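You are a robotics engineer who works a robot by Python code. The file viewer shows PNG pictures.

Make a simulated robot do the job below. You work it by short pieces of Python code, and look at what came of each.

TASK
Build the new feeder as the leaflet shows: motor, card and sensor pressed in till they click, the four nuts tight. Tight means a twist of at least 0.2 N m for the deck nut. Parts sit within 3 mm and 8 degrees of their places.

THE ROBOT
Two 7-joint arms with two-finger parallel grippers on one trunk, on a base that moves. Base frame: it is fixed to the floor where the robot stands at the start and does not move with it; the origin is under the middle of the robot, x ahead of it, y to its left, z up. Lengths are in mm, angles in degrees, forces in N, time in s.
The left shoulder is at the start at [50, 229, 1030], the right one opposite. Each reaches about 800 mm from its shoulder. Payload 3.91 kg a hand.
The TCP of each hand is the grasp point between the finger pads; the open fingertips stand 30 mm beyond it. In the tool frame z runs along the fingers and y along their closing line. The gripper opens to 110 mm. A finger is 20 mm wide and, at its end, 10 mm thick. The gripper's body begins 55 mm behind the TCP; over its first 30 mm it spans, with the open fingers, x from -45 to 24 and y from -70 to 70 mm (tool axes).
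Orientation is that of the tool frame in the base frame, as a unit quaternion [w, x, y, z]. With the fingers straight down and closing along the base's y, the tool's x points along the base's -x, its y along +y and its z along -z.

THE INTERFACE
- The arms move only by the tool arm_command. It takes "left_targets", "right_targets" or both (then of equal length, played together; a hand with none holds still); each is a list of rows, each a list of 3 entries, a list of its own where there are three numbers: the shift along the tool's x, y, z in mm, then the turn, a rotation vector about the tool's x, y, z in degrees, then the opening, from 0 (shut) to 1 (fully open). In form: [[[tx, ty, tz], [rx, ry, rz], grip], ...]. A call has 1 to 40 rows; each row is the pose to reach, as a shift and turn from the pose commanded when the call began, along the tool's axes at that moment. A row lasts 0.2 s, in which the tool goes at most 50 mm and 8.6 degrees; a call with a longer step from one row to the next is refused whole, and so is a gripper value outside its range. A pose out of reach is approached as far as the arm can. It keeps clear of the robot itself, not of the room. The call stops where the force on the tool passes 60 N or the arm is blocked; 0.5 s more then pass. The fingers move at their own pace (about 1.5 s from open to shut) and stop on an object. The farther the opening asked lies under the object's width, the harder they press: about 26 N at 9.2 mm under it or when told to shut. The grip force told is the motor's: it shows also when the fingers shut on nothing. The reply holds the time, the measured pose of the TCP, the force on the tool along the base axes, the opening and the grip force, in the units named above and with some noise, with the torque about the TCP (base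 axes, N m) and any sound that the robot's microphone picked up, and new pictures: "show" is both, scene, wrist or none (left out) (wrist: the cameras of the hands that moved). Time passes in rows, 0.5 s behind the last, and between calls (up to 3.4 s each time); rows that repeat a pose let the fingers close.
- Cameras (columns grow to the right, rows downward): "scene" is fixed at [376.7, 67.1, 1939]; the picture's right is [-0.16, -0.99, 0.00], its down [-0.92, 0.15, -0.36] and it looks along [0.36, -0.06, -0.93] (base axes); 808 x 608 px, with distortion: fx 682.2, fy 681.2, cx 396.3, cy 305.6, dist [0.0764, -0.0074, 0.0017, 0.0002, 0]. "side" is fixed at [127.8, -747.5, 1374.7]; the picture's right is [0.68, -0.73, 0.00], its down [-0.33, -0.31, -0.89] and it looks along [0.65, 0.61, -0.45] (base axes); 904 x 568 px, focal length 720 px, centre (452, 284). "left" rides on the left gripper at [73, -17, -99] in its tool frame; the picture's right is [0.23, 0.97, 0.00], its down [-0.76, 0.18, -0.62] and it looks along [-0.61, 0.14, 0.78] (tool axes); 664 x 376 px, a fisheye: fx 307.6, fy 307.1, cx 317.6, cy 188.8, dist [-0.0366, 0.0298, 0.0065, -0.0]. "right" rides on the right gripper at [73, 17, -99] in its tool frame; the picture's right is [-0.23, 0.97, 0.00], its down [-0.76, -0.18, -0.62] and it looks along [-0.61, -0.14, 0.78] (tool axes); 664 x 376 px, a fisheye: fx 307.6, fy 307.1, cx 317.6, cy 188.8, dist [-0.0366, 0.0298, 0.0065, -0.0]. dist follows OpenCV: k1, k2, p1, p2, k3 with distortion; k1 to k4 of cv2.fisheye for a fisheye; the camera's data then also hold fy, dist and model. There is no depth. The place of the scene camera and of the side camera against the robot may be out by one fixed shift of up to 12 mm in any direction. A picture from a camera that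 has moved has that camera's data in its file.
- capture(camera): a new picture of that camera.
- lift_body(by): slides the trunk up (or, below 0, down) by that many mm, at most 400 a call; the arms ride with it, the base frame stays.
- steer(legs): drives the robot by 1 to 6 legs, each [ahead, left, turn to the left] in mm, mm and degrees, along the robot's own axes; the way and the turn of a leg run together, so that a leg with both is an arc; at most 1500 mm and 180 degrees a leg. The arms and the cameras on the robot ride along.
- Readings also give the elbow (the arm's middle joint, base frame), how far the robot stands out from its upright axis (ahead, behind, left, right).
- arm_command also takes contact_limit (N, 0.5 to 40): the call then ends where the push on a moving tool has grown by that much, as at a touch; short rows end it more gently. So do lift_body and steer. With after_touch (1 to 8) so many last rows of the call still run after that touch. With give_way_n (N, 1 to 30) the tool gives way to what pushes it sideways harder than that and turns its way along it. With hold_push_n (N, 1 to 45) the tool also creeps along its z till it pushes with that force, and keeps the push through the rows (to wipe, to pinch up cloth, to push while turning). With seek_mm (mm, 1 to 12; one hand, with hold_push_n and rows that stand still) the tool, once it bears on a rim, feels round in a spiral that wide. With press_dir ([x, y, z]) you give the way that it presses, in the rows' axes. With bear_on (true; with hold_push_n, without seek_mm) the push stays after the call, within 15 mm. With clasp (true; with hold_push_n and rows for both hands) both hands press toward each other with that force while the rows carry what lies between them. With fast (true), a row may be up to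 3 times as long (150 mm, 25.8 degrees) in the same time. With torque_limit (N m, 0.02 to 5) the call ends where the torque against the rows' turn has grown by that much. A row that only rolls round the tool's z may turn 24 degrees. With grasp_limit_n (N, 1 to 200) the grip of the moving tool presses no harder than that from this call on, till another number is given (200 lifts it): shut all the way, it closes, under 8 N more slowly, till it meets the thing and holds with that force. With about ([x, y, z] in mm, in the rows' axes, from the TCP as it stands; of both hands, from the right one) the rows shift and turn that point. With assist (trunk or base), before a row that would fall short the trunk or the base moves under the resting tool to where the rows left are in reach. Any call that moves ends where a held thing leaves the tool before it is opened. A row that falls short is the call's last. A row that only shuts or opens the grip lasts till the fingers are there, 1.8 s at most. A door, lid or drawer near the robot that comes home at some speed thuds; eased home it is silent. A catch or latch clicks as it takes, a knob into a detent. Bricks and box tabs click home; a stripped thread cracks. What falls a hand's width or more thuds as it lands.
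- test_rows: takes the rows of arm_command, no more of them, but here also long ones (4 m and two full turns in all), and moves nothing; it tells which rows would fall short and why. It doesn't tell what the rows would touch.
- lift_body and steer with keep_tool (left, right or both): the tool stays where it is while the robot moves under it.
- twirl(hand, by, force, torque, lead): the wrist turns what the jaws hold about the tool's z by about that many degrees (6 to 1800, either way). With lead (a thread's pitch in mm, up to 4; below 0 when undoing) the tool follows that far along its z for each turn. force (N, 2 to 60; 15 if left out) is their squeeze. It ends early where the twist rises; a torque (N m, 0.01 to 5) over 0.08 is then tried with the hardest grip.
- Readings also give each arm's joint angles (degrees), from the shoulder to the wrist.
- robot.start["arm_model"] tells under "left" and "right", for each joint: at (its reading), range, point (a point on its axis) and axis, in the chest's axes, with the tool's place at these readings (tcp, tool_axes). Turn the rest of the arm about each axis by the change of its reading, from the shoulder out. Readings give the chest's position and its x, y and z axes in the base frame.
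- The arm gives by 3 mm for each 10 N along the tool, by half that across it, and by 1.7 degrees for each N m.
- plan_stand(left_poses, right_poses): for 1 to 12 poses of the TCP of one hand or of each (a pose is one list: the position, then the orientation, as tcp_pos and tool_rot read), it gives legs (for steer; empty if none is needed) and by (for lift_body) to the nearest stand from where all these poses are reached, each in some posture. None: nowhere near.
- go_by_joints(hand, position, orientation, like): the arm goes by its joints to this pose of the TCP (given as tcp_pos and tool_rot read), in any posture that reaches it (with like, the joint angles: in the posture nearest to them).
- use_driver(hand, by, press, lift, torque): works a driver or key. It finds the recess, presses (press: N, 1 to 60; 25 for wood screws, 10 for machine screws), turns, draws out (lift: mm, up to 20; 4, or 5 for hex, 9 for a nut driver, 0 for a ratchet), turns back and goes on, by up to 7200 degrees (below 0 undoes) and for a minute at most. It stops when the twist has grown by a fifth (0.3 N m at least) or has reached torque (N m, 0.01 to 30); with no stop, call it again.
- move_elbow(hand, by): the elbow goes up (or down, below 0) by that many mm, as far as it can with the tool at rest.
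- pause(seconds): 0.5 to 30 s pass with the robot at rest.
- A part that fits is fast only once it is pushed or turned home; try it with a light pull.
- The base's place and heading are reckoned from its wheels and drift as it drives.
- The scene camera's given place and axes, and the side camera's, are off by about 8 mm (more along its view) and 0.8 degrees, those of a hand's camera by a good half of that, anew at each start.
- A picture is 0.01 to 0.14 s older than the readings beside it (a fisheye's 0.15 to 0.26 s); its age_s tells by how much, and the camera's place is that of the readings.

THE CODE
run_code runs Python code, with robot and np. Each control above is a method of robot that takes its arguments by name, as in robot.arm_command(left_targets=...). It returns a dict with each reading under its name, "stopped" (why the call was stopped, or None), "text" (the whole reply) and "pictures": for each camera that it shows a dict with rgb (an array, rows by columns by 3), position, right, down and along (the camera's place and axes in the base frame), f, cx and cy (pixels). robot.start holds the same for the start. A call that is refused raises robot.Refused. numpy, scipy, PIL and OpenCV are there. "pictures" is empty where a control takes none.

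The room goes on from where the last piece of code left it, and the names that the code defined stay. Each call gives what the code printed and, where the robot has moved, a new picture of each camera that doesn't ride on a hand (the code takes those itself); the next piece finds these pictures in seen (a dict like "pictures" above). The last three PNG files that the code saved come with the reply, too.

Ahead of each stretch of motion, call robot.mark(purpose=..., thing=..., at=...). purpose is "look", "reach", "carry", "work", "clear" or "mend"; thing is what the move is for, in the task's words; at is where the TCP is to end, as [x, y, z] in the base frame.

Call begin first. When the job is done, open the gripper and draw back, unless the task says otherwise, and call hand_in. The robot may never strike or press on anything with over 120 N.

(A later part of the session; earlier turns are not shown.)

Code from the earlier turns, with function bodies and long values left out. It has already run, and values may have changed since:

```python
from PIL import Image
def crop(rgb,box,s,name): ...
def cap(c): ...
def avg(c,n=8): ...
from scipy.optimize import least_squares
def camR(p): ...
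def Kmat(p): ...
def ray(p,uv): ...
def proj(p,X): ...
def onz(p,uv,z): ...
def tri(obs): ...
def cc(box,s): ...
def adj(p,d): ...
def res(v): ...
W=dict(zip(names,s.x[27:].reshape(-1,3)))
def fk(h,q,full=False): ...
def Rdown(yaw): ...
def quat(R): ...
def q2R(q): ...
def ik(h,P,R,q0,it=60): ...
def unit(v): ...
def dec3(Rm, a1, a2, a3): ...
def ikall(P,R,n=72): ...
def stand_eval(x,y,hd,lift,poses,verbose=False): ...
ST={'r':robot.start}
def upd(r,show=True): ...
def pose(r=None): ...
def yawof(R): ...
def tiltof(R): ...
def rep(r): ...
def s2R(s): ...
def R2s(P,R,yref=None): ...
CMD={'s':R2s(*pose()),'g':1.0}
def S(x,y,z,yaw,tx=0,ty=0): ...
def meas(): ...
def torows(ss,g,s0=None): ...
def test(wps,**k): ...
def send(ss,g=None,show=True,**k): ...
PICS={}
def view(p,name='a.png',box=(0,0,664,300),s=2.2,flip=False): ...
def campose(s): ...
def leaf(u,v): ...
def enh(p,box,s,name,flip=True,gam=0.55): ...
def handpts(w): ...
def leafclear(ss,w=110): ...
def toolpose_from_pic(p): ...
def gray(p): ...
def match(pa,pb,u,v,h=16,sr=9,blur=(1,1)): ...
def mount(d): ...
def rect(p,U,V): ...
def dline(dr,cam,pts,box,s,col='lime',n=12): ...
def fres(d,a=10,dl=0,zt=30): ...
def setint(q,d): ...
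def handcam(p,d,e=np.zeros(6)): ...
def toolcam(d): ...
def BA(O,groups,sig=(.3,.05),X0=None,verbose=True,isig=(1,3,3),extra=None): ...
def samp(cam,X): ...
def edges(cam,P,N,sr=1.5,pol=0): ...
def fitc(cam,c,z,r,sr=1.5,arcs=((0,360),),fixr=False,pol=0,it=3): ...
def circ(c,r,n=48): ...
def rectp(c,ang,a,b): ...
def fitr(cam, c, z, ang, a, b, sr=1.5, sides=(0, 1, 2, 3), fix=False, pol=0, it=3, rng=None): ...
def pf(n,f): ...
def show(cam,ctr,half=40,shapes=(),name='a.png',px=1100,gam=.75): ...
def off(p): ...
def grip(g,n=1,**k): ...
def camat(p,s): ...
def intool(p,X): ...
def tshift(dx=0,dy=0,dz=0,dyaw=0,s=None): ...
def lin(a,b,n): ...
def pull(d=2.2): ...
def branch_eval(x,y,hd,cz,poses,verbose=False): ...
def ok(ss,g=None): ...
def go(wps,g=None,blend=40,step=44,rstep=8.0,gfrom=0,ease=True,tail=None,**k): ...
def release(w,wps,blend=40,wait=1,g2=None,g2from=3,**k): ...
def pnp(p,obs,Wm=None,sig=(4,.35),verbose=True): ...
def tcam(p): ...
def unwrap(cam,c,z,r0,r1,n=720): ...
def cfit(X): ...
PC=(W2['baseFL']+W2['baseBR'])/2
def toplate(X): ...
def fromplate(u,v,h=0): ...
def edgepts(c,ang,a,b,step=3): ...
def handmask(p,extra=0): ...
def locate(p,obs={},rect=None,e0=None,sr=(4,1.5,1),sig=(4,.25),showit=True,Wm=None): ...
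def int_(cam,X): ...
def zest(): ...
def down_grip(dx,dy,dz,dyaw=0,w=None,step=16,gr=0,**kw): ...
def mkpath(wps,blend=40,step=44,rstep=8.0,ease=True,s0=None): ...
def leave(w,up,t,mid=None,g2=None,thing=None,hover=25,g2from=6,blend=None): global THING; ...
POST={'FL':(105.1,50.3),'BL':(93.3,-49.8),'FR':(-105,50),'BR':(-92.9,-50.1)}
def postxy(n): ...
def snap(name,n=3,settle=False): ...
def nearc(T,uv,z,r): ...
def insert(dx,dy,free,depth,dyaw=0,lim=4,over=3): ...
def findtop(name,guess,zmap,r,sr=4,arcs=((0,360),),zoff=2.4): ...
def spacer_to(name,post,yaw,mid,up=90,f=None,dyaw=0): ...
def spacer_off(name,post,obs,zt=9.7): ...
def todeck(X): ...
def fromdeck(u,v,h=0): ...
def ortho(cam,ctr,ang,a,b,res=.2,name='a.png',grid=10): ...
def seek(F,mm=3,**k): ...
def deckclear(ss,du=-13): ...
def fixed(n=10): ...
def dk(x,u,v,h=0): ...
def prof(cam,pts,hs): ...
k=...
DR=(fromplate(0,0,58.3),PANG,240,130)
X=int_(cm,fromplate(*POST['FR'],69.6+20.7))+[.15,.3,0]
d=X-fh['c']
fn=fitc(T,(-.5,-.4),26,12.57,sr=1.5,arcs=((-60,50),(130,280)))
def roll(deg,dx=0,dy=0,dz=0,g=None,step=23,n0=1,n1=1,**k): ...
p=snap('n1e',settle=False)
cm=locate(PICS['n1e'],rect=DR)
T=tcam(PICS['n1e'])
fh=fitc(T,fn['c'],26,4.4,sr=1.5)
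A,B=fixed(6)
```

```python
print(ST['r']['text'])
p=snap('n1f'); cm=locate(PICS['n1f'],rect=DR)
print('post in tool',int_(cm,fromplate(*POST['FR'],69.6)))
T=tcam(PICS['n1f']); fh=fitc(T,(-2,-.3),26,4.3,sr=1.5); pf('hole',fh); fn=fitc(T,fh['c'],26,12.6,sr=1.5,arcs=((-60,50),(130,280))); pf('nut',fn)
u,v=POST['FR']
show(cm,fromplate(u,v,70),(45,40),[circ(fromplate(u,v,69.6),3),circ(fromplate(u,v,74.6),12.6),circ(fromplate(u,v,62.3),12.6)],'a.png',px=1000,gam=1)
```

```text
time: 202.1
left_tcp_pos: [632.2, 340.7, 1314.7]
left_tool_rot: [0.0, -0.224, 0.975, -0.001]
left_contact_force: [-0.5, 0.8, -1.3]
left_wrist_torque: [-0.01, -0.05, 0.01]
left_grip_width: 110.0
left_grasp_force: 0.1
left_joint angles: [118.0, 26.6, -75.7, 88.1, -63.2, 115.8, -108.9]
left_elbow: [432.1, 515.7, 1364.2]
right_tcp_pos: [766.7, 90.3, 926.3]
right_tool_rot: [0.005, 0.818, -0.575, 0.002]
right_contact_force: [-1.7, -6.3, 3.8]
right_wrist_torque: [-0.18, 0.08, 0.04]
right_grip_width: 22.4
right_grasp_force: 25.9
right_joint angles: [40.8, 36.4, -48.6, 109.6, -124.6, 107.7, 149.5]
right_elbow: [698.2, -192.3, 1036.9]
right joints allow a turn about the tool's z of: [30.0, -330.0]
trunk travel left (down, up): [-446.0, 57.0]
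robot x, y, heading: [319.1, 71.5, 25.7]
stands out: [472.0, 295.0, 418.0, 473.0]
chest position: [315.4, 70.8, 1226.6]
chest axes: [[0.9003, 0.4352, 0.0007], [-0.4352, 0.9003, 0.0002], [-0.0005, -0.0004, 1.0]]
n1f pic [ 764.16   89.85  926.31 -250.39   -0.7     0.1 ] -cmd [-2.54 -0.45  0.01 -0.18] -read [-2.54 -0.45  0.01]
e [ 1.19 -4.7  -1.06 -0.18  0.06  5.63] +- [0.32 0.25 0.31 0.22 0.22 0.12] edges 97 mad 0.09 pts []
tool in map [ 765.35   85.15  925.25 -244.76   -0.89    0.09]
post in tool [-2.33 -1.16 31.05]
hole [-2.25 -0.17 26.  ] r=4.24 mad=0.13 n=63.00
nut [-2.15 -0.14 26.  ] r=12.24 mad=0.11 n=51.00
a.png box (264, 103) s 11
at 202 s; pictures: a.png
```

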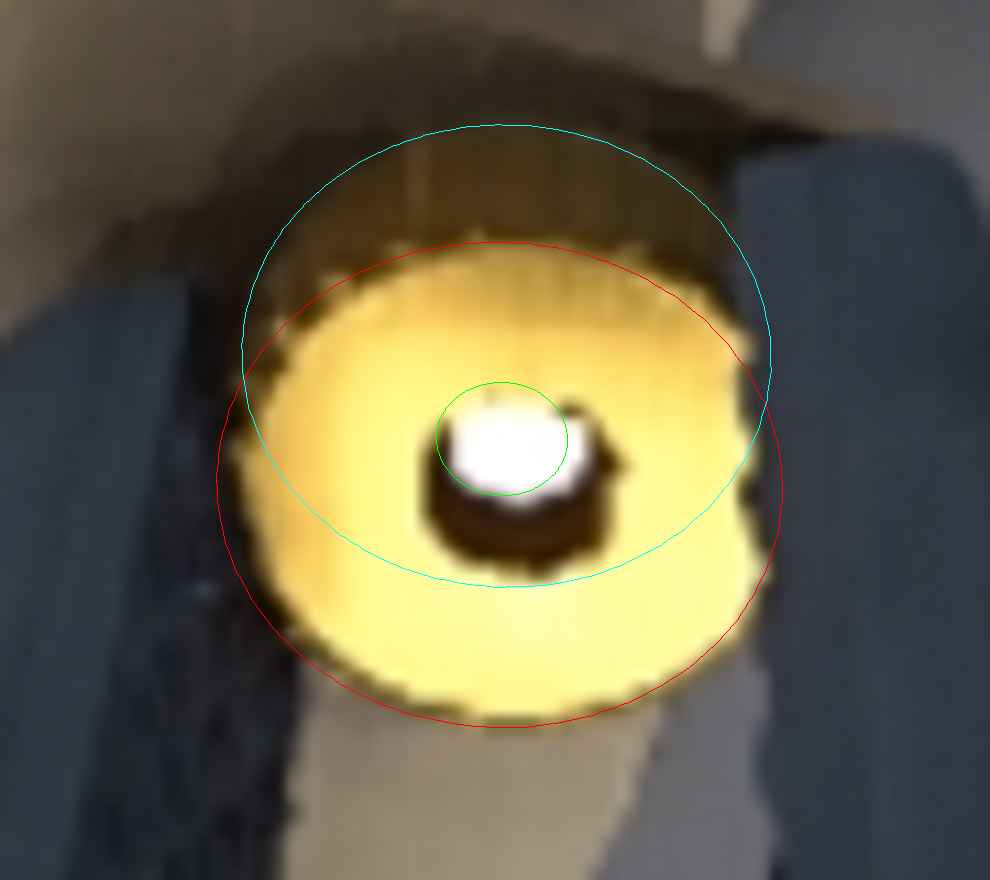

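```python
robot.mark(purpose='work',thing='nut',at=(CMD['s'][:3]-[0,0,2]).tolist())
r=roll(-200,0,0,dz=1.5,g=34/110,n0=1,n1=0)
p=snap('n1g',settle=True); cm=locate(PICS['n1g'],rect=DR); view(p,'a.png')
print('post in tool',int_(cm,fromplate(*POST['FR'],69.6)), ST['r']['right_elbow'])
def nuth(cam,k,h0=74,showit='b.png'):
    u,v=POST[k]; best=None
    for h in np.arange(h0-6,h0+6.1,2):
        c=fromplate(u,v,h); f=fitc(cam,c,c[2],12.6,sr=1.5,arcs=((0,360),)); sc=f['mad']+abs(f['r']-12.6)*.3+np.linalg.norm(f['c']-c)*.05
        if best is None or sc<best[0]: best=(sc,f)
    f=best[1]; uv=proj(cam,f['c']); s=least_squares(lambda h:proj(cam,fromplate(u,v,h[0]))-uv,[h0])
    print('nut top h',s.x,'res px',s.fun,'r',round(f['r']*(cam['position'][2]-PC[2]-s.x[0])/(cam['position'][2]-f['c'][2]),2),'mad',round(f['mad'],2))
    if showit: show(cam,f['c'],(45,40),[f,circ(fromplate(u,v,69.6),3)],showit,px=900,gam=1)
    return s.x[0]
nuth(cm,'FR')
```

```text
t=205.2 P=[766.   91.8 924.3] yaw=-49.9 tilt=[-0.14 -0.31] F=[ 0.1 -0.4 -0.1] T=[ 0.02 -0.02  0.04] w=33.8 gf=0.1 q=[  62   45  -77  109 -111   90  -42] cz=1227.0 right joints allow a turn about the tool's z of: [230.0, -130.0]
n1g pic [765.95  91.47 924.95 -50.09  -0.26  -0.08] -cmd [-0.05 -0.33  0.65 -0.19] -read [-0.15 -0.53  0.45]
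e [-0.13  0.01 -3.26  0.12  0.01  0.12] +- [0.49 3.97 0.63 0.17 0.25 0.18] edges 66 mad 0.08 pts []
tool in map [765.83  91.49 921.7  -49.97  -0.14  -0.07]
post in tool [-2.85 -3.06 27.55] [734.9, -206.7, 1120.3]
nut top h [71.4] res px [-1.56 -0.12] r 12.92 mad 0.14
b.png box (262, 110) s 10
at 206 s; pictures: scene, side, a.png, b.png
```

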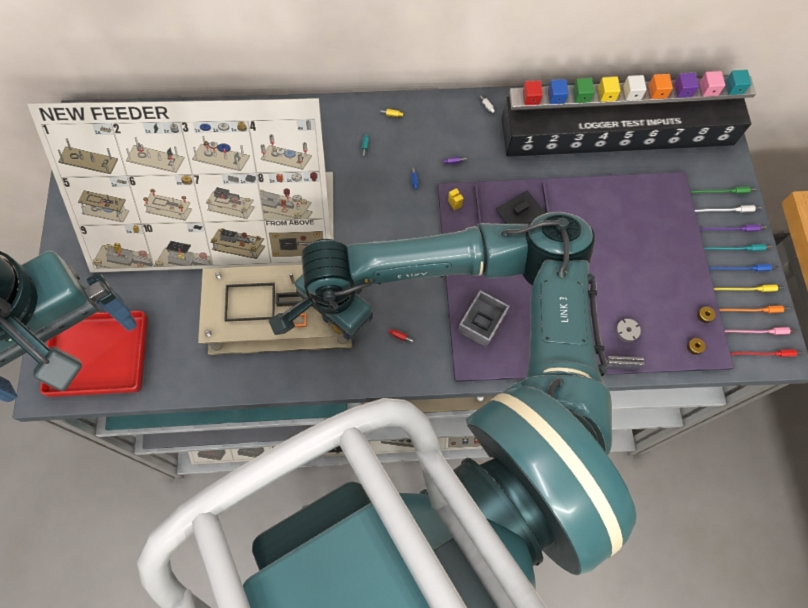

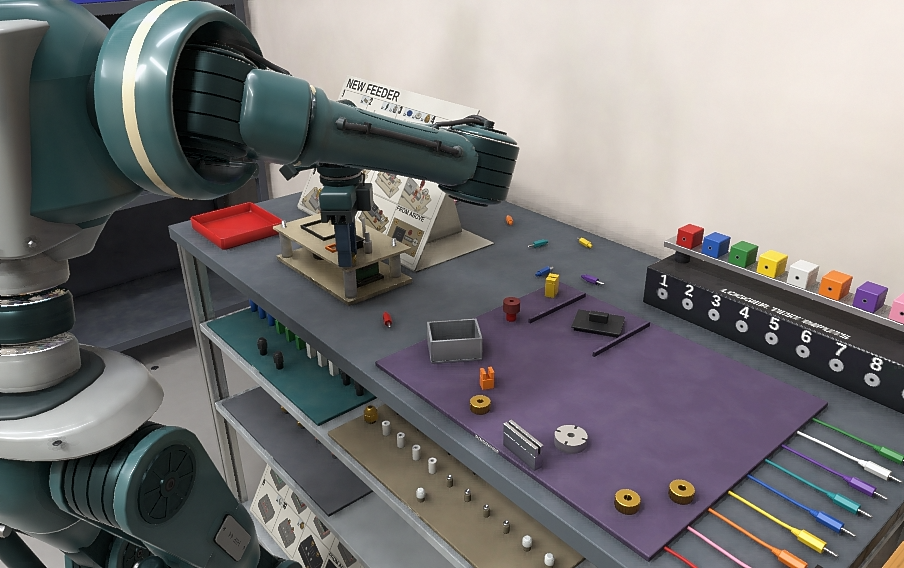

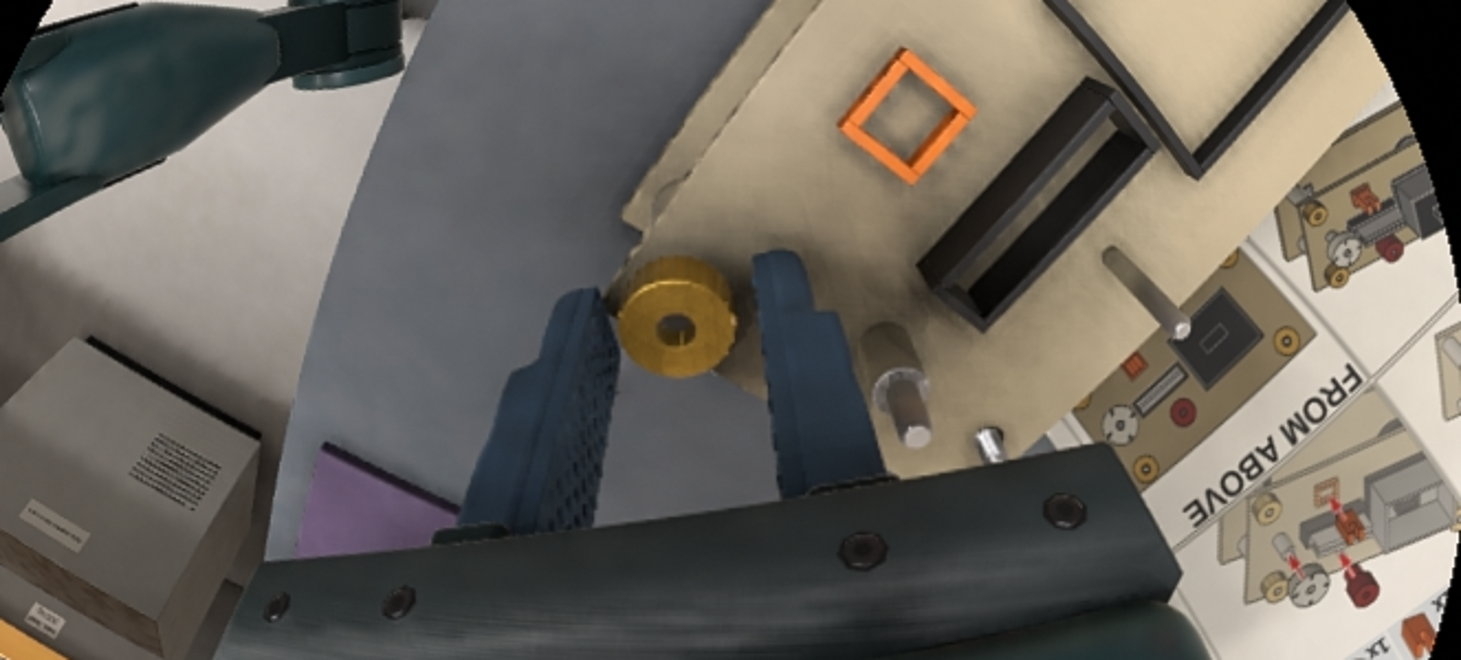

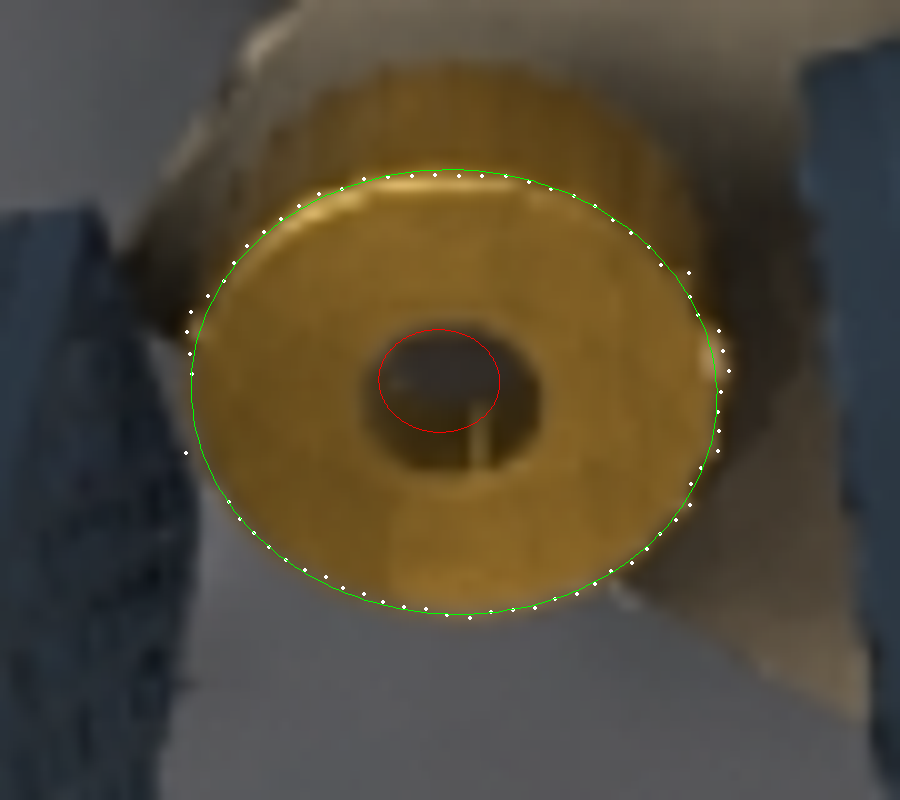

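```python
T=tcam(PICS['n1g']); fn=fitc(T,(-1,-2),23.6,12.6,sr=2); pf('nut',fn)
d=fn['c'][:2]-[-.9,-.5]; print(d)
robot.mark(purpose='work',thing='nut',at=(CMD['s'][:3]-[0,0,4]).tolist())
upd(robot.arm_command(right_targets=[[[d[0],d[1],0],[0,0,0],0]]))
r=upd(robot.twirl(hand='right',by=1440,force=15,torque=.3,lead=1.25))
```

```text
nut [-1.81 -1.95 23.6 ] r=12.70 mad=0.14 n=68.00
[-0.91 -1.45]
t=206.3 P=[765.9  89.6 924.8] yaw=-50.1 tilt=[-0.04 -0.36] F=[0.6 0.5 0.7] T=[ 0.01 -0.05  0.  ] w=24.0 gf=25.9 q=[  62   45  -77  110 -111   90  -42] cz=1227.0 right joints allow a turn about the tool's z of: [230.0, -130.0]
t=264.6 P=[765.4  90.6 919.4] yaw=99.3 tilt=[-0.35  0.3 ] F=[-0.1 -0.5 -0.2] T=[0.03 0.   0.02] w=37.8 gf=0.0 q=[  40   37  -50  110 -124  105  160] cz=1227.0 fingers rolled: 1110.0 strokes: 7
at 265 s; pictures: scene, side
```

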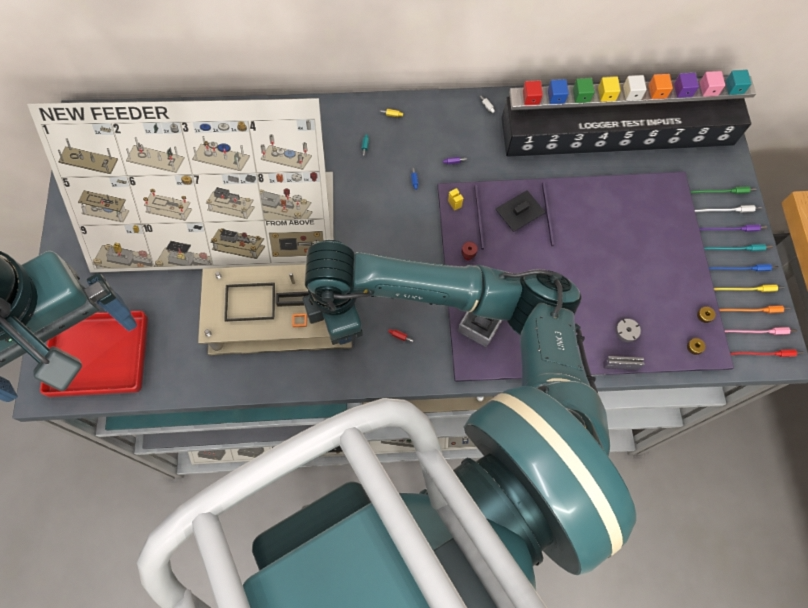

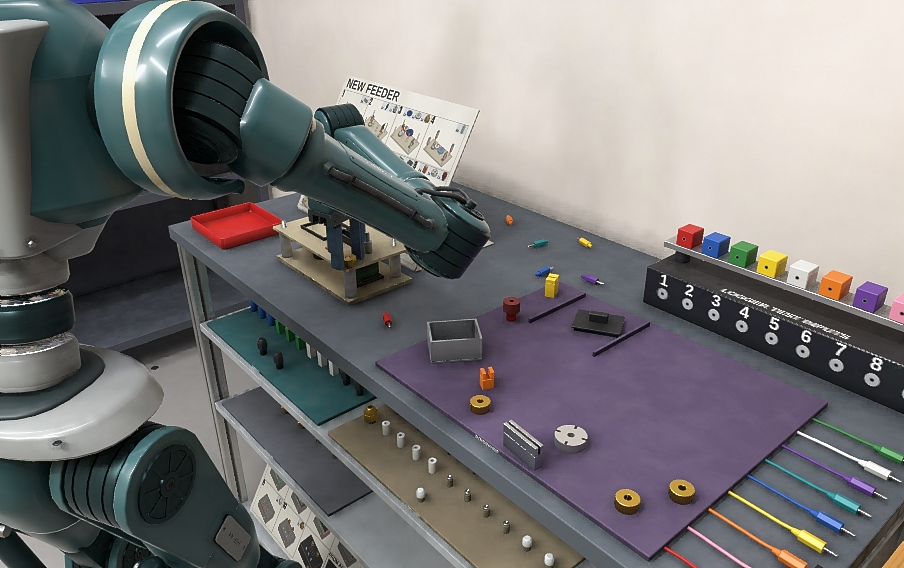

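```python
print(r['text']); print({k:v for k,v in r.items() if not k.startswith(('left','right')) and k not in('text','pictures')})
CMD['s']=R2s(*pose(),-260); CMD['g']=r['right_grip_width']/110
p=snap('n1h'); cm=locate(PICS['n1h'],rect=DR); view(p,'a.png')
print('post in tool',int_(cm,fromplate(*POST['FR'],69.6)))
nuth(cm,'FR',71)
A,B=fixed(6); show(B,fromplate(*POST['FR'],66),(30,25),[circ(fromplate(*POST['FR'],58.3),12.5)],'c.png',px=900)
```

```text
time: 264.6
left_tcp_pos: [632.8, 341.2, 1314.5]
left_tool_rot: [-0.001, -0.224, 0.975, -0.001]
left_contact_force: [0.0, 0.1, 0.4]
left_mean force: [-0.04, 0.06, 0.13]
left_wrist_torque: [-0.03, 0.02, -0.04]
left_grip_width: 110.0
left_grasp_force: 0.0
left_joint angles: [118.1, 26.6, -75.6, 88.1, -63.2, 115.9, -108.9]
left_elbow: [432.1, 515.7, 1364.2]
right_tcp_pos: [765.4, 90.6, 919.4]
right_tool_rot: [0.0, 0.762, -0.647, -0.004]
right_contact_force: [-0.1, -0.5, -0.2]
right_mean force: [-0.03, -0.08, -0.09]
right_wrist_torque: [0.03, 0.0, 0.02]
right_grip_width: 37.8
right_grasp_force: 0.0
right_joint angles: [40.4, 37.3, -49.6, 109.5, -124.2, 105.3, 159.9]
right_elbow: [690.7, -193.0, 1042.2]
trunk travel left (down, up): [-446.0, 57.0]
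robot x, y, heading: [319.1, 71.6, 25.7]
stands out: [474.0, 295.0, 418.0, 477.0]
chest position: [316.0, 72.2, 1227.0]
chest axes: [[0.9003, 0.4352, 0.0], [-0.4352, 0.9003, 0.0], [0.0, 0.0, 1.0]]
fingers rolled: 1110.0
strokes: 7
{'stopped': None, 'time': 264.6, 'trunk travel left (down, up)': [-446.0, 57.0], 'robot x, y, heading': [319.1, 71.6, 25.7], 'stands out': [474.0, 295.0, 418.0, 477.0], 'chest position': [316.0, 72.2, 1227.0], 'chest axes': [[0.9003, 0.4352, 0.0], [-0.4352, 0.9003, 0.0], [0.0, 0.0, 1.0]], 'fingers rolled': 1110.0, 'strokes': 7}
n1h pic [ 766.71   89.94  918.05 -260.78    0.22    0.41] -cmd [ 1.31 -0.66 -1.35 -0.11] -read [ 1.31 -0.66 -1.35]
e [-1.69 -2.21 -0.67 -0.19  0.01 -0.12] +- [0.25 0.26 0.39 0.22 0.22 0.13] edges 85 mad 0.13 pts []
tool in map [ 765.01   87.73  917.38 -260.9     0.02    0.42]
post in tool [ 0.54 -0.43 23.22]
nut top h [62.79] res px [-1.31 -0.06] r 12.85 mad 0.16
b.png box (265, 98) s 10
c.png box (318, 235) s 15
at 265 s; pictures: a.png, b.png, c.png
```

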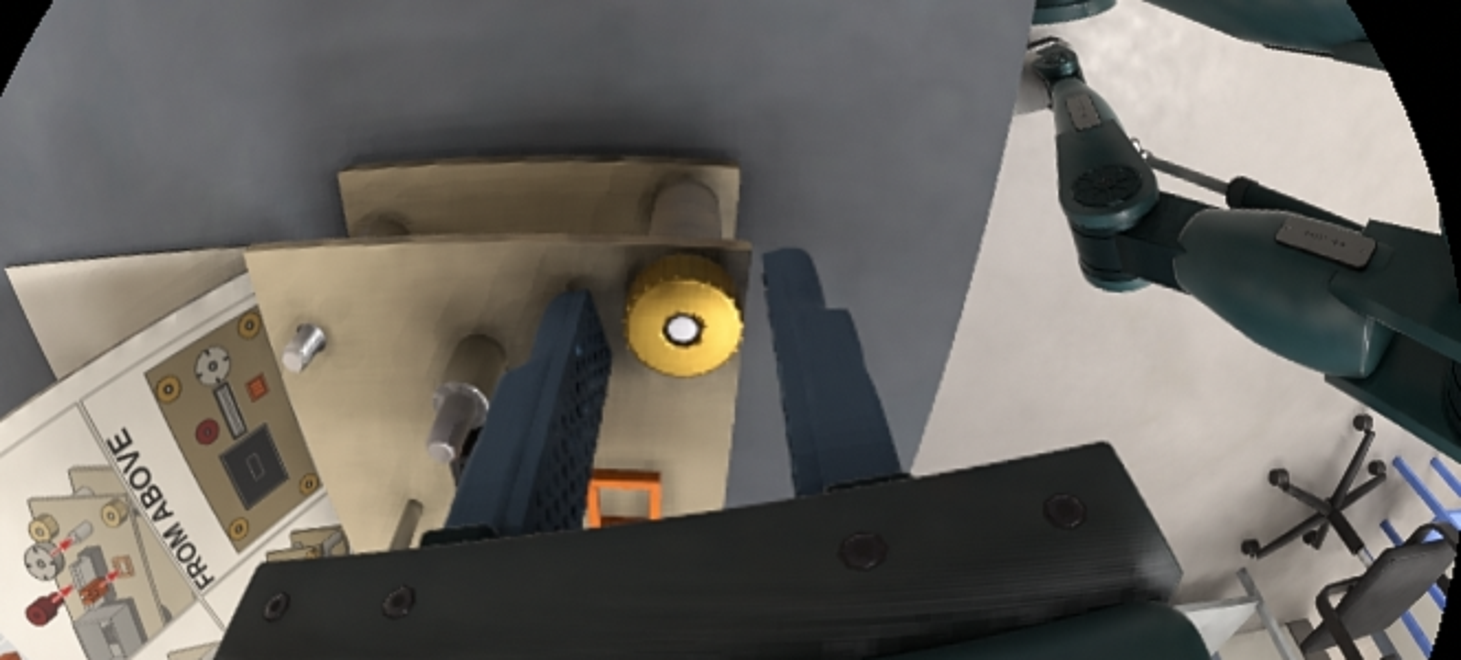

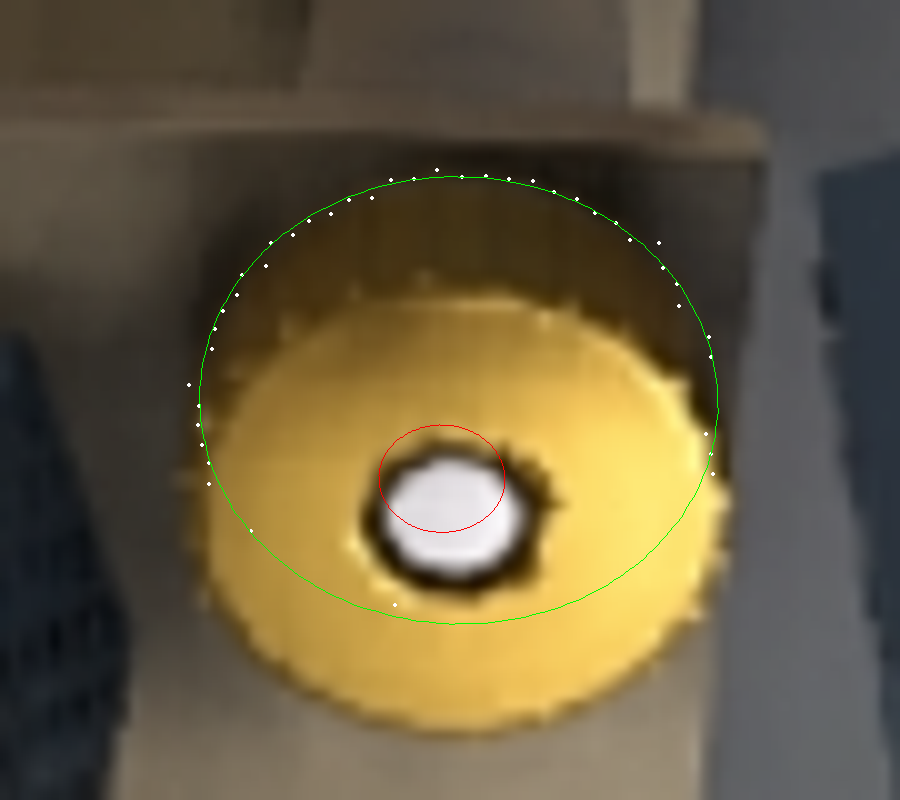

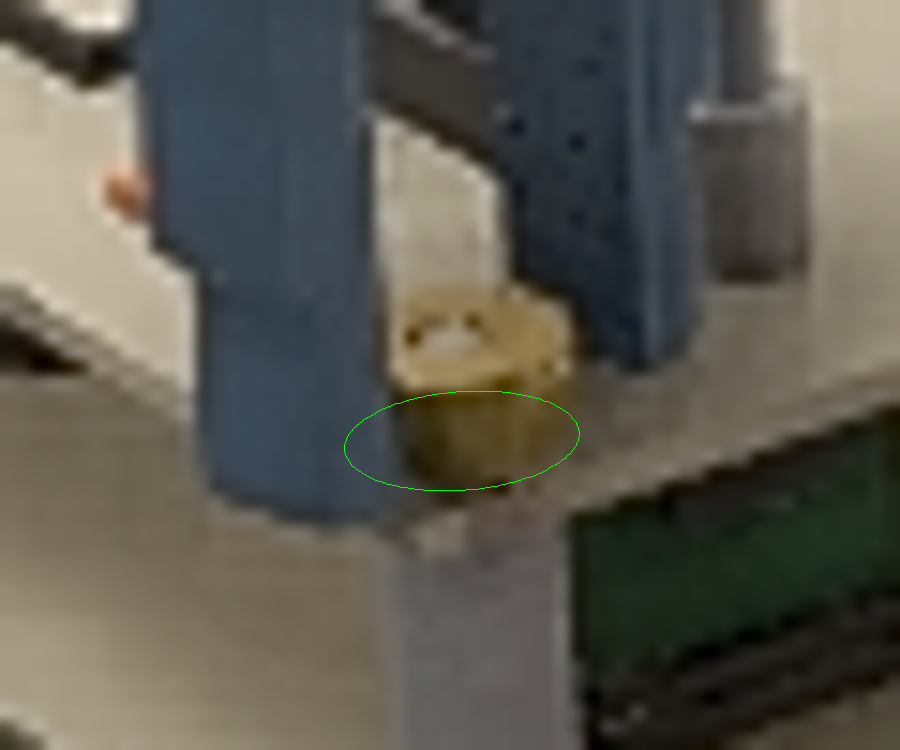

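```python
robot.mark(purpose='work',thing='nut',at=(CMD['s'][:3]-[0,0,.5]).tolist())
r=upd(robot.twirl(hand='right',by=540,force=15,torque=.3,lead=1.0))
CMD['s']=R2s(*pose(),-150); CMD['g']=r['right_grip_width']/110
p=snap('n1i'); view(p,'a.png')
```

```text
t=308.1 P=[765.8  90.9 919. ] yaw=-160.5 tilt=[-0.26  0.19] F=[0.4 0.  0.4] T=[0. 0. 0.] w=36.3 gf=0.1 q=[  51   42  -63  109 -117   97   65] cz=1227.0 fingers rolled: 437.0 strokes: 5 stopped: the twist at the wrist rose to the torque asked for
n1i pic [ 764.72   89.33  917.25 -160.51    0.14    0.13] -cmd [-1.08 -1.57 -1.75  0.04] -read [-1.08 -1.57 -1.75]
at 308 s; pictures: scene, side, a.png
```

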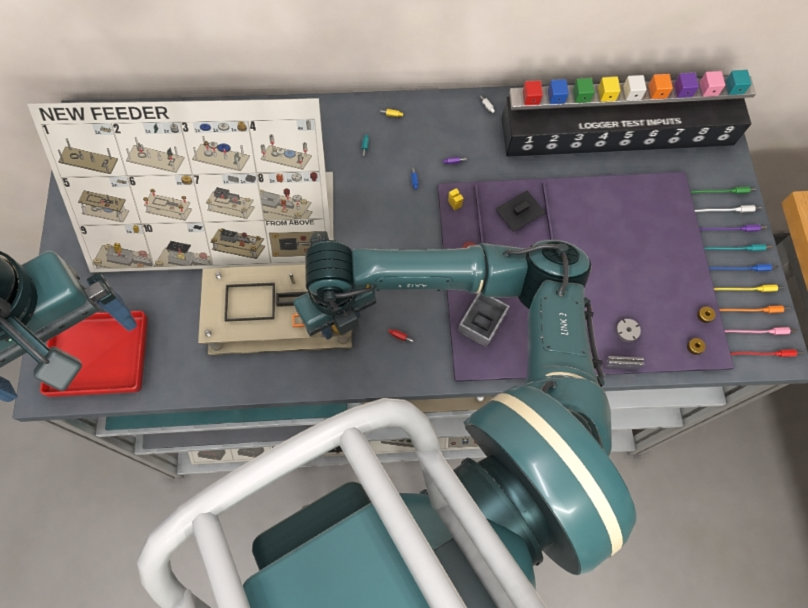

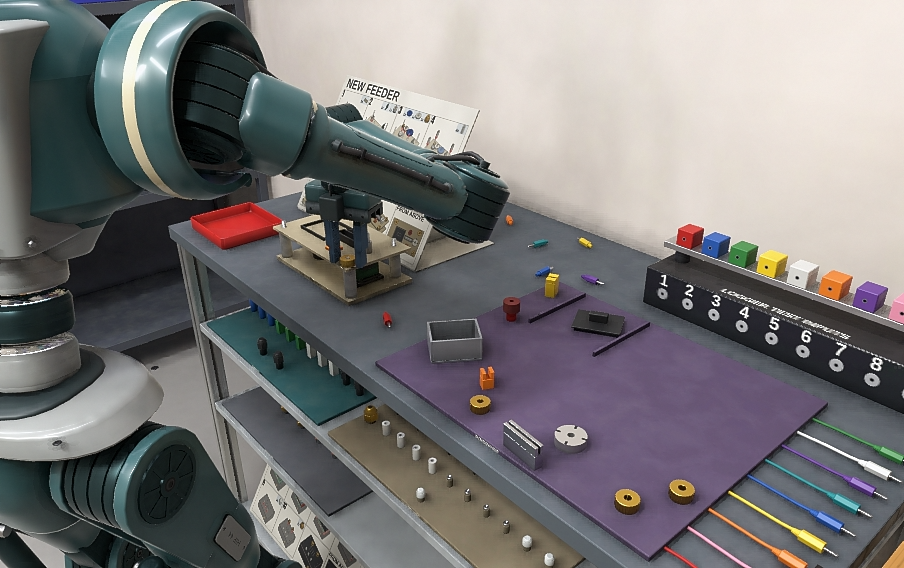

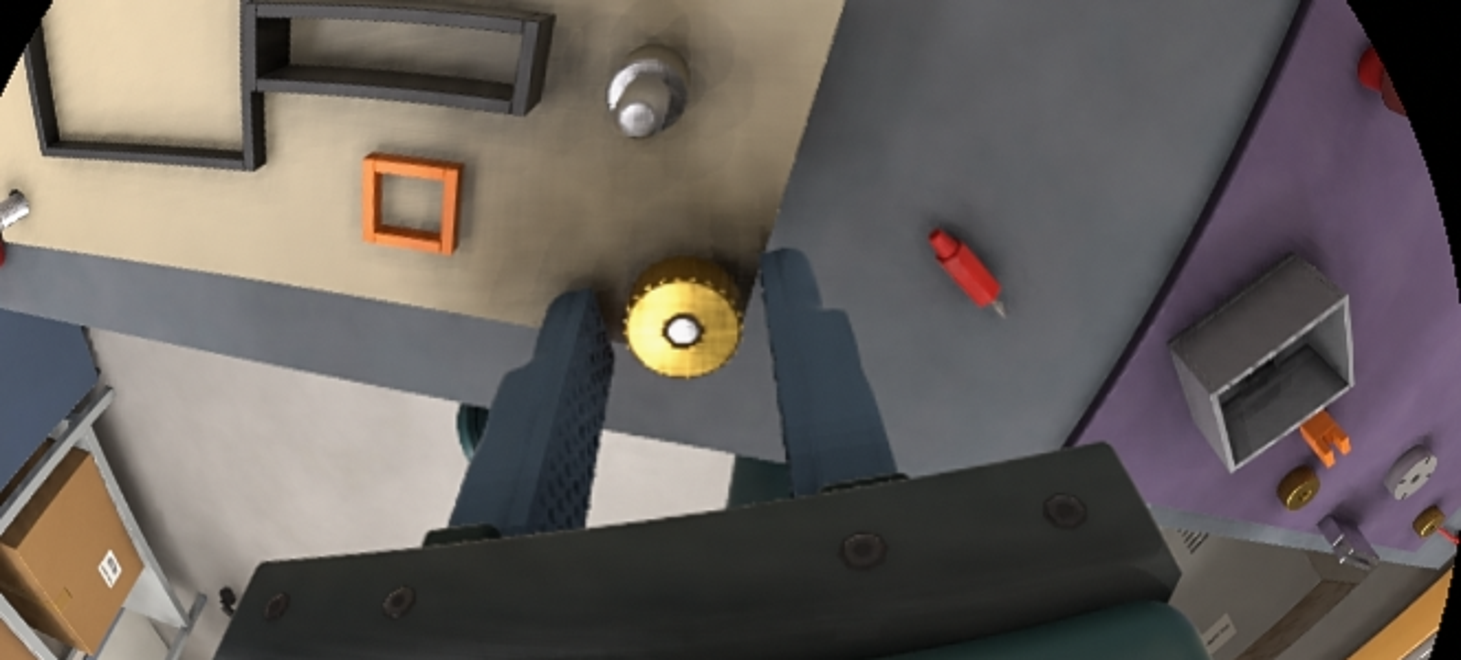

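```python
ims=[]
for nm in('n1g','n1h','n1i'):
    T=tcam(PICS[nm]); ims.append(show(T,(-1,-1,23.5),(32,36),[],None,px=560,gam=1.3))
M=Image.new('RGB',(sum(i.width for i in ims),ims[0].height)); x=0
for i in ims: M.paste(i,(x,0)); x+=i.width
M.save('a.png')
A,B=fixed(8); show(B,fromplate(*POST['FR'],66),(30,25),[circ(fromplate(*POST['FR'],58.3),12.5),circ(fromplate(*POST['FR'],70.3),12.5)],'c.png',px=900)
hs=np.arange(50,63.1,.5)
P2=prof(B,[(-120,v) for v in np.arange(-30,-5,1.)],hs); print(np.c_[hs,P2[:,0]].round(1).T)
```

```text
c.png box (318, 235) s 15
[[ 50.   50.5  51.   51.5  52.   52.5  53.   53.5  54.   54.5  55.   55.5  56.   56.5  57.   57.5  58.   58.5  59.   59.5  60.   60.5  61.   61.5  62.   62.5
   63. ]
 [125.3 124.5 123.8 123.4 123.7 125.1 127.9 131.9 136.4 140.6 143.6 145.3 146.1 147.1 149.3 153.8 160.4 168.3 176.4 183.2 187.9 190.4 191.2 190.9 190.3 189.6
  189.1]]
at 308 s; pictures: a.png, c.png
```

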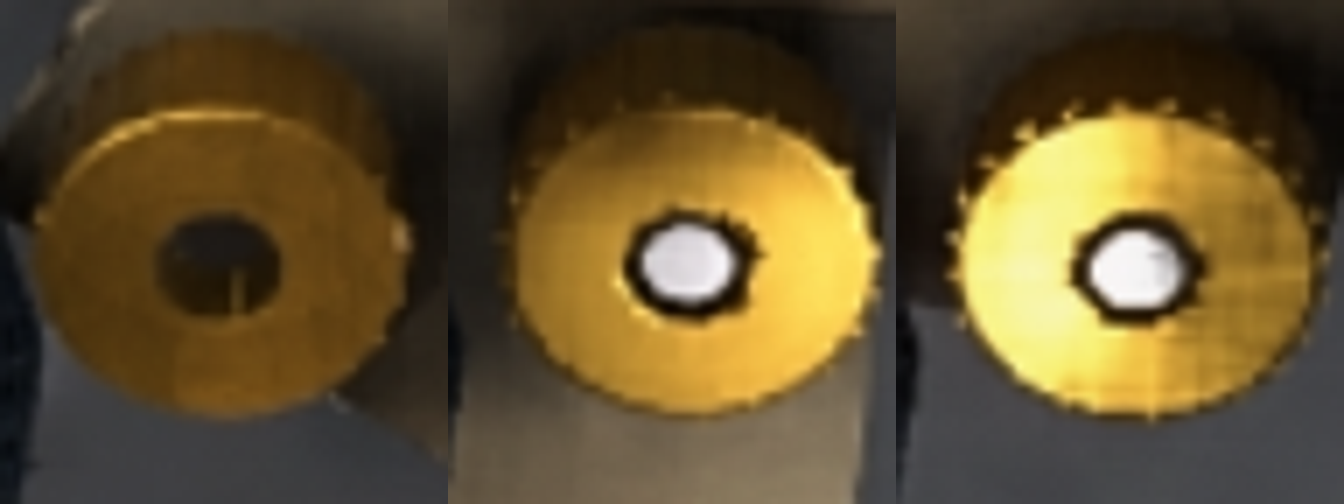

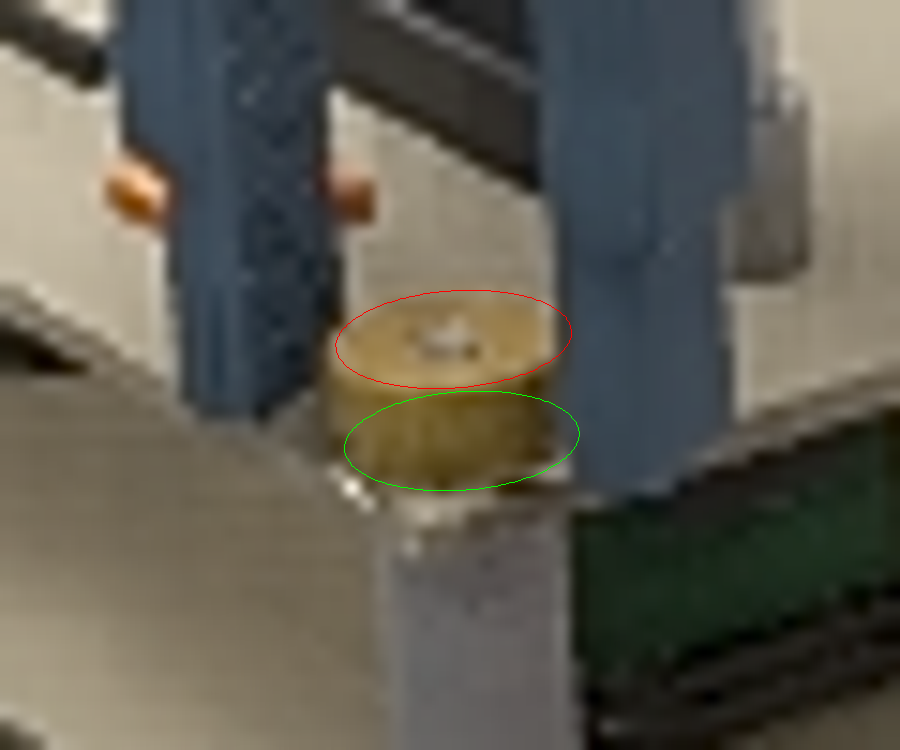

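```python
for nm in('n1h','n1i'):
    T=tcam(PICS[nm]); pf(nm,fitc(T,(-1,-.5),23.3,12.4,sr=1.5))
CMD['s'][4:]=0; CMD['s'][2]=918.2; THING='nut'
t=S(678.8,-264.5,898,-100)
r=leave(36.3,32,t,mid=S(735,-80,945,-125),g2=None,thing='nut',hover=25,blend=[16,110,25])
f=findtop('n2a',W['nut2'],835,12.5); view(PICS['n2a'],'a.png')
```

```text
n1h [-1.83 -0.03 23.3 ] r=12.33 mad=0.13 n=69.00
n1i [-2.13 -0.66 23.3 ] r=12.14 mad=0.08 n=69.00
t=311.4 P=[ 677.9 -265.5  896.2] yaw=-100.3 tilt=[-0.04  0.41] F=[ 0.6 -0.6 -0.2] T=[-0.03  0.   -0.02] w=36.3 gf=0.0 q=[  30  114  -81  128 -105   40  -30] cz=1227.5 right joints allow a turn about the tool's z of: [200.0, -140.0]
n2a pic [ 677.55 -265.97  897.21 -100.28    0.3    -0.06] -cmd [-1.25 -1.47 -0.79 -0.28] -read [-0.25 -0.57  1.01]
n2a [ 0.97  1.19 60.27] r=12.59 mad=0.10 n=72.00
b.png box (268, 67) s 8
at 312 s; pictures: scene, side, b.png, a.png
```

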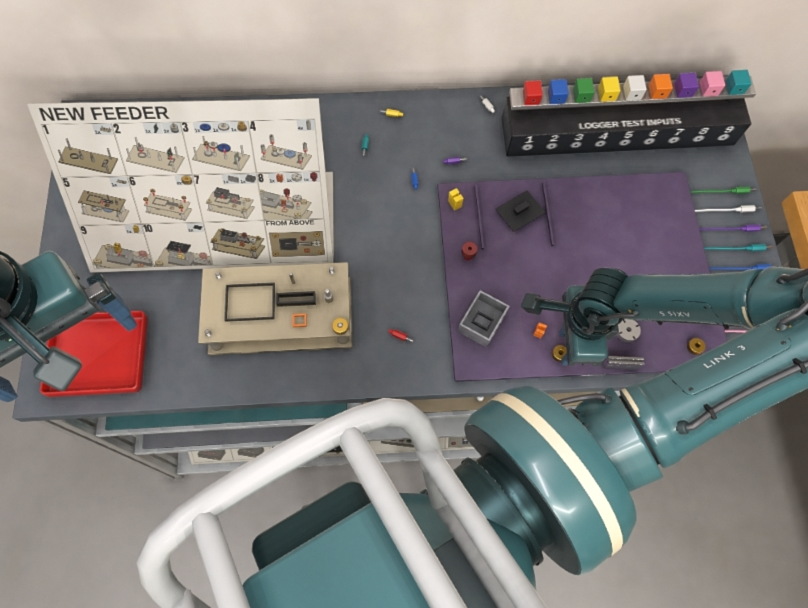

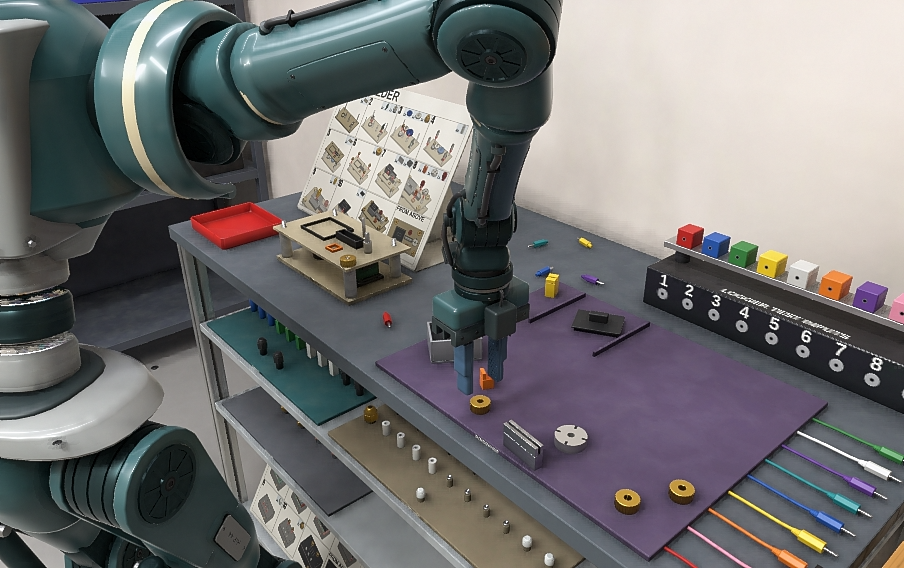

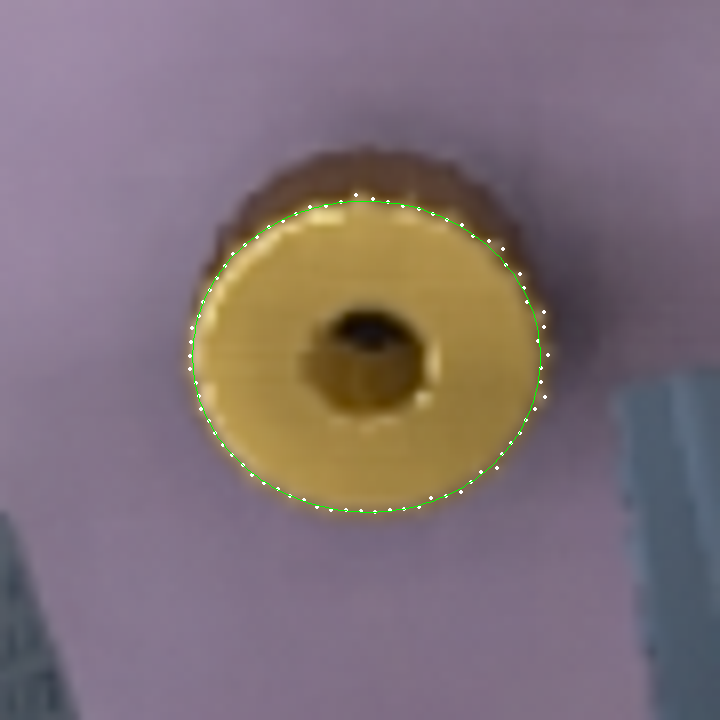

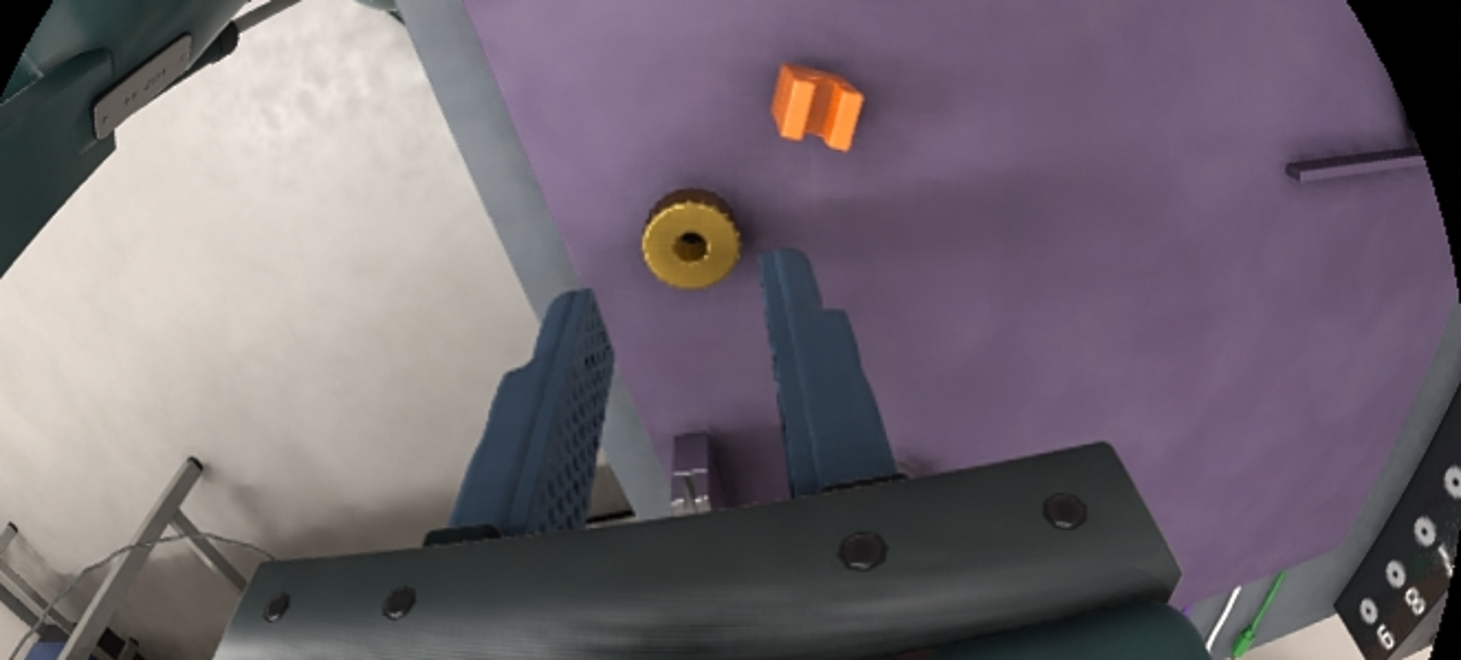

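```python
AX=np.array([-1.5,-.45])
def nutpick(f,ztop=23):
    d=f['c'][:2]-AX; r=down_grip(d[0],d[1],f['c'][2]-ztop,w=33)
    p=snap('nb'); z=np.mean([PICS['nb']['tp'][2],PICS['nb']['s'][2]])-837.6
    T=tcam(PICS['nb']); fh=fitc(T,AX,z,4.3,sr=2); fn=fitc(T,fh['c'],z,12.6,sr=1.5,arcs=((-60,50),(130,280))); pf('hole',fh); pf('nut',fn)
    return fn
def nutcarry(k,yaw,mid,zt,up=55,bl=(30,120,12),gap=21):
    x,y=postxy(k); t=S(x,y+1,896.6+zt+12.3+gap,yaw); t[:2]-=(Rdown(yaw)@np.r_[AX,0])[:2]*.5; c=CMD['s']
    robot.mark(purpose='carry',thing='nut',at=t[:3].tolist())
    return go([c+[0,0,up,0,0,0]]+mid+[t+[0,-4,12,0,0,0],t],blend=list(bl))
fn=nutpick(f); ZT=fn['c'][2]
assert 20<ST['r']['right_grip_width']<26
r=nutcarry('BR',-5,[S(770,-90,950,-55)],ZT)
p=snap('n2c',settle=True); view(p,'a.png')
cm=locate(PICS['n2c'],rect=DR)
k='BR'; print('post in tool',int_(cm,fromplate(*POST[k],69.6)))
show(cm,fromplate(*POST[k],62),(90,70),[rectp(*DR),circ(fromplate(*POST[k],58.3),4.5),circ(fromplate(*POST[k],69.6),3)],'b.png',px=1300)
```

```text
t=314.0 P=[ 680.2 -262.9  860.5] yaw=-99.7 tilt=[-0.05  0.41] F=[ 0.4 -0.6  0.1] T=[ 0.   -0.02 -0.02] w=22.7 gf=25.3 q=[  29  107  -83  124 -111   38  -26] cz=1227.5 right joints allow a turn about the tool's z of: [200.0, -150.0]
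nb pic [ 680.15 -263.9   859.59  -99.76    0.32   -0.04] -cmd [-0.69 -1.55 -1.14  0.24] -read [-0.05 -1.   -0.91]
hole [-2.58  0.2  22.44] r=3.81 mad=0.15 n=68.00
nut [-2.28 -0.14 22.44] r=12.57 mad=0.12 n=50.00
t=317.8 P=[865.8  89.6 952.8] yaw=-4.9 tilt=[-0.45  0.13] F=[ 0.1 -0.1 -0.6] T=[ 0.01 -0.01  0.  ] w=22.7 gf=26.0 q=[  61   40  -62   89 -112   97 -106] cz=1228.6 right joints allow a turn about the tool's z of: [290.0, -70.0]
n2c pic [865.02  88.93 951.44  -5.06   0.32   0.35] -cmd [-0.64 -0.93 -0.91 -0.06] -read [-0.98 -0.27 -1.26]
numpy/_core/_methods.py:144: RuntimeWarning: invalid value encountered in divide
  ret = ret.dtype.type(ret / rcount)
Traceback (most recent call last):
  File "code113", line 16, in <module>
    cm=locate(PICS['n2c'],rect=DR)
  File "code52", line 24, in locate
    E,okk,b=edges(cam,P[v],N[v],s_,pol=-1); Pv,Nv=P[v][okk],N[v][okk]; Eu=proj(cam,E[okk]); rc=ray(cam,Eu)@camR(cam)
                                                                                               ~~~^^^^^^^^
  File "code3", line 12, in ray
    n=cv2.fisheye.undistortPoints(uv,Kmat(p),np.array(p['dist'],float)).reshape(-1,2)
      ^^^^^^^^^^^^^^^^^^^^^^^^^^^^^^^^^^^^^^^^^^^^^^^^^^^^^^^^^^^^^^^^^^^^^^^^^
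AttributeError: 'NoneType' object has no attribute 'reshape'
at 318 s; pictures: scene, side, a.png
```

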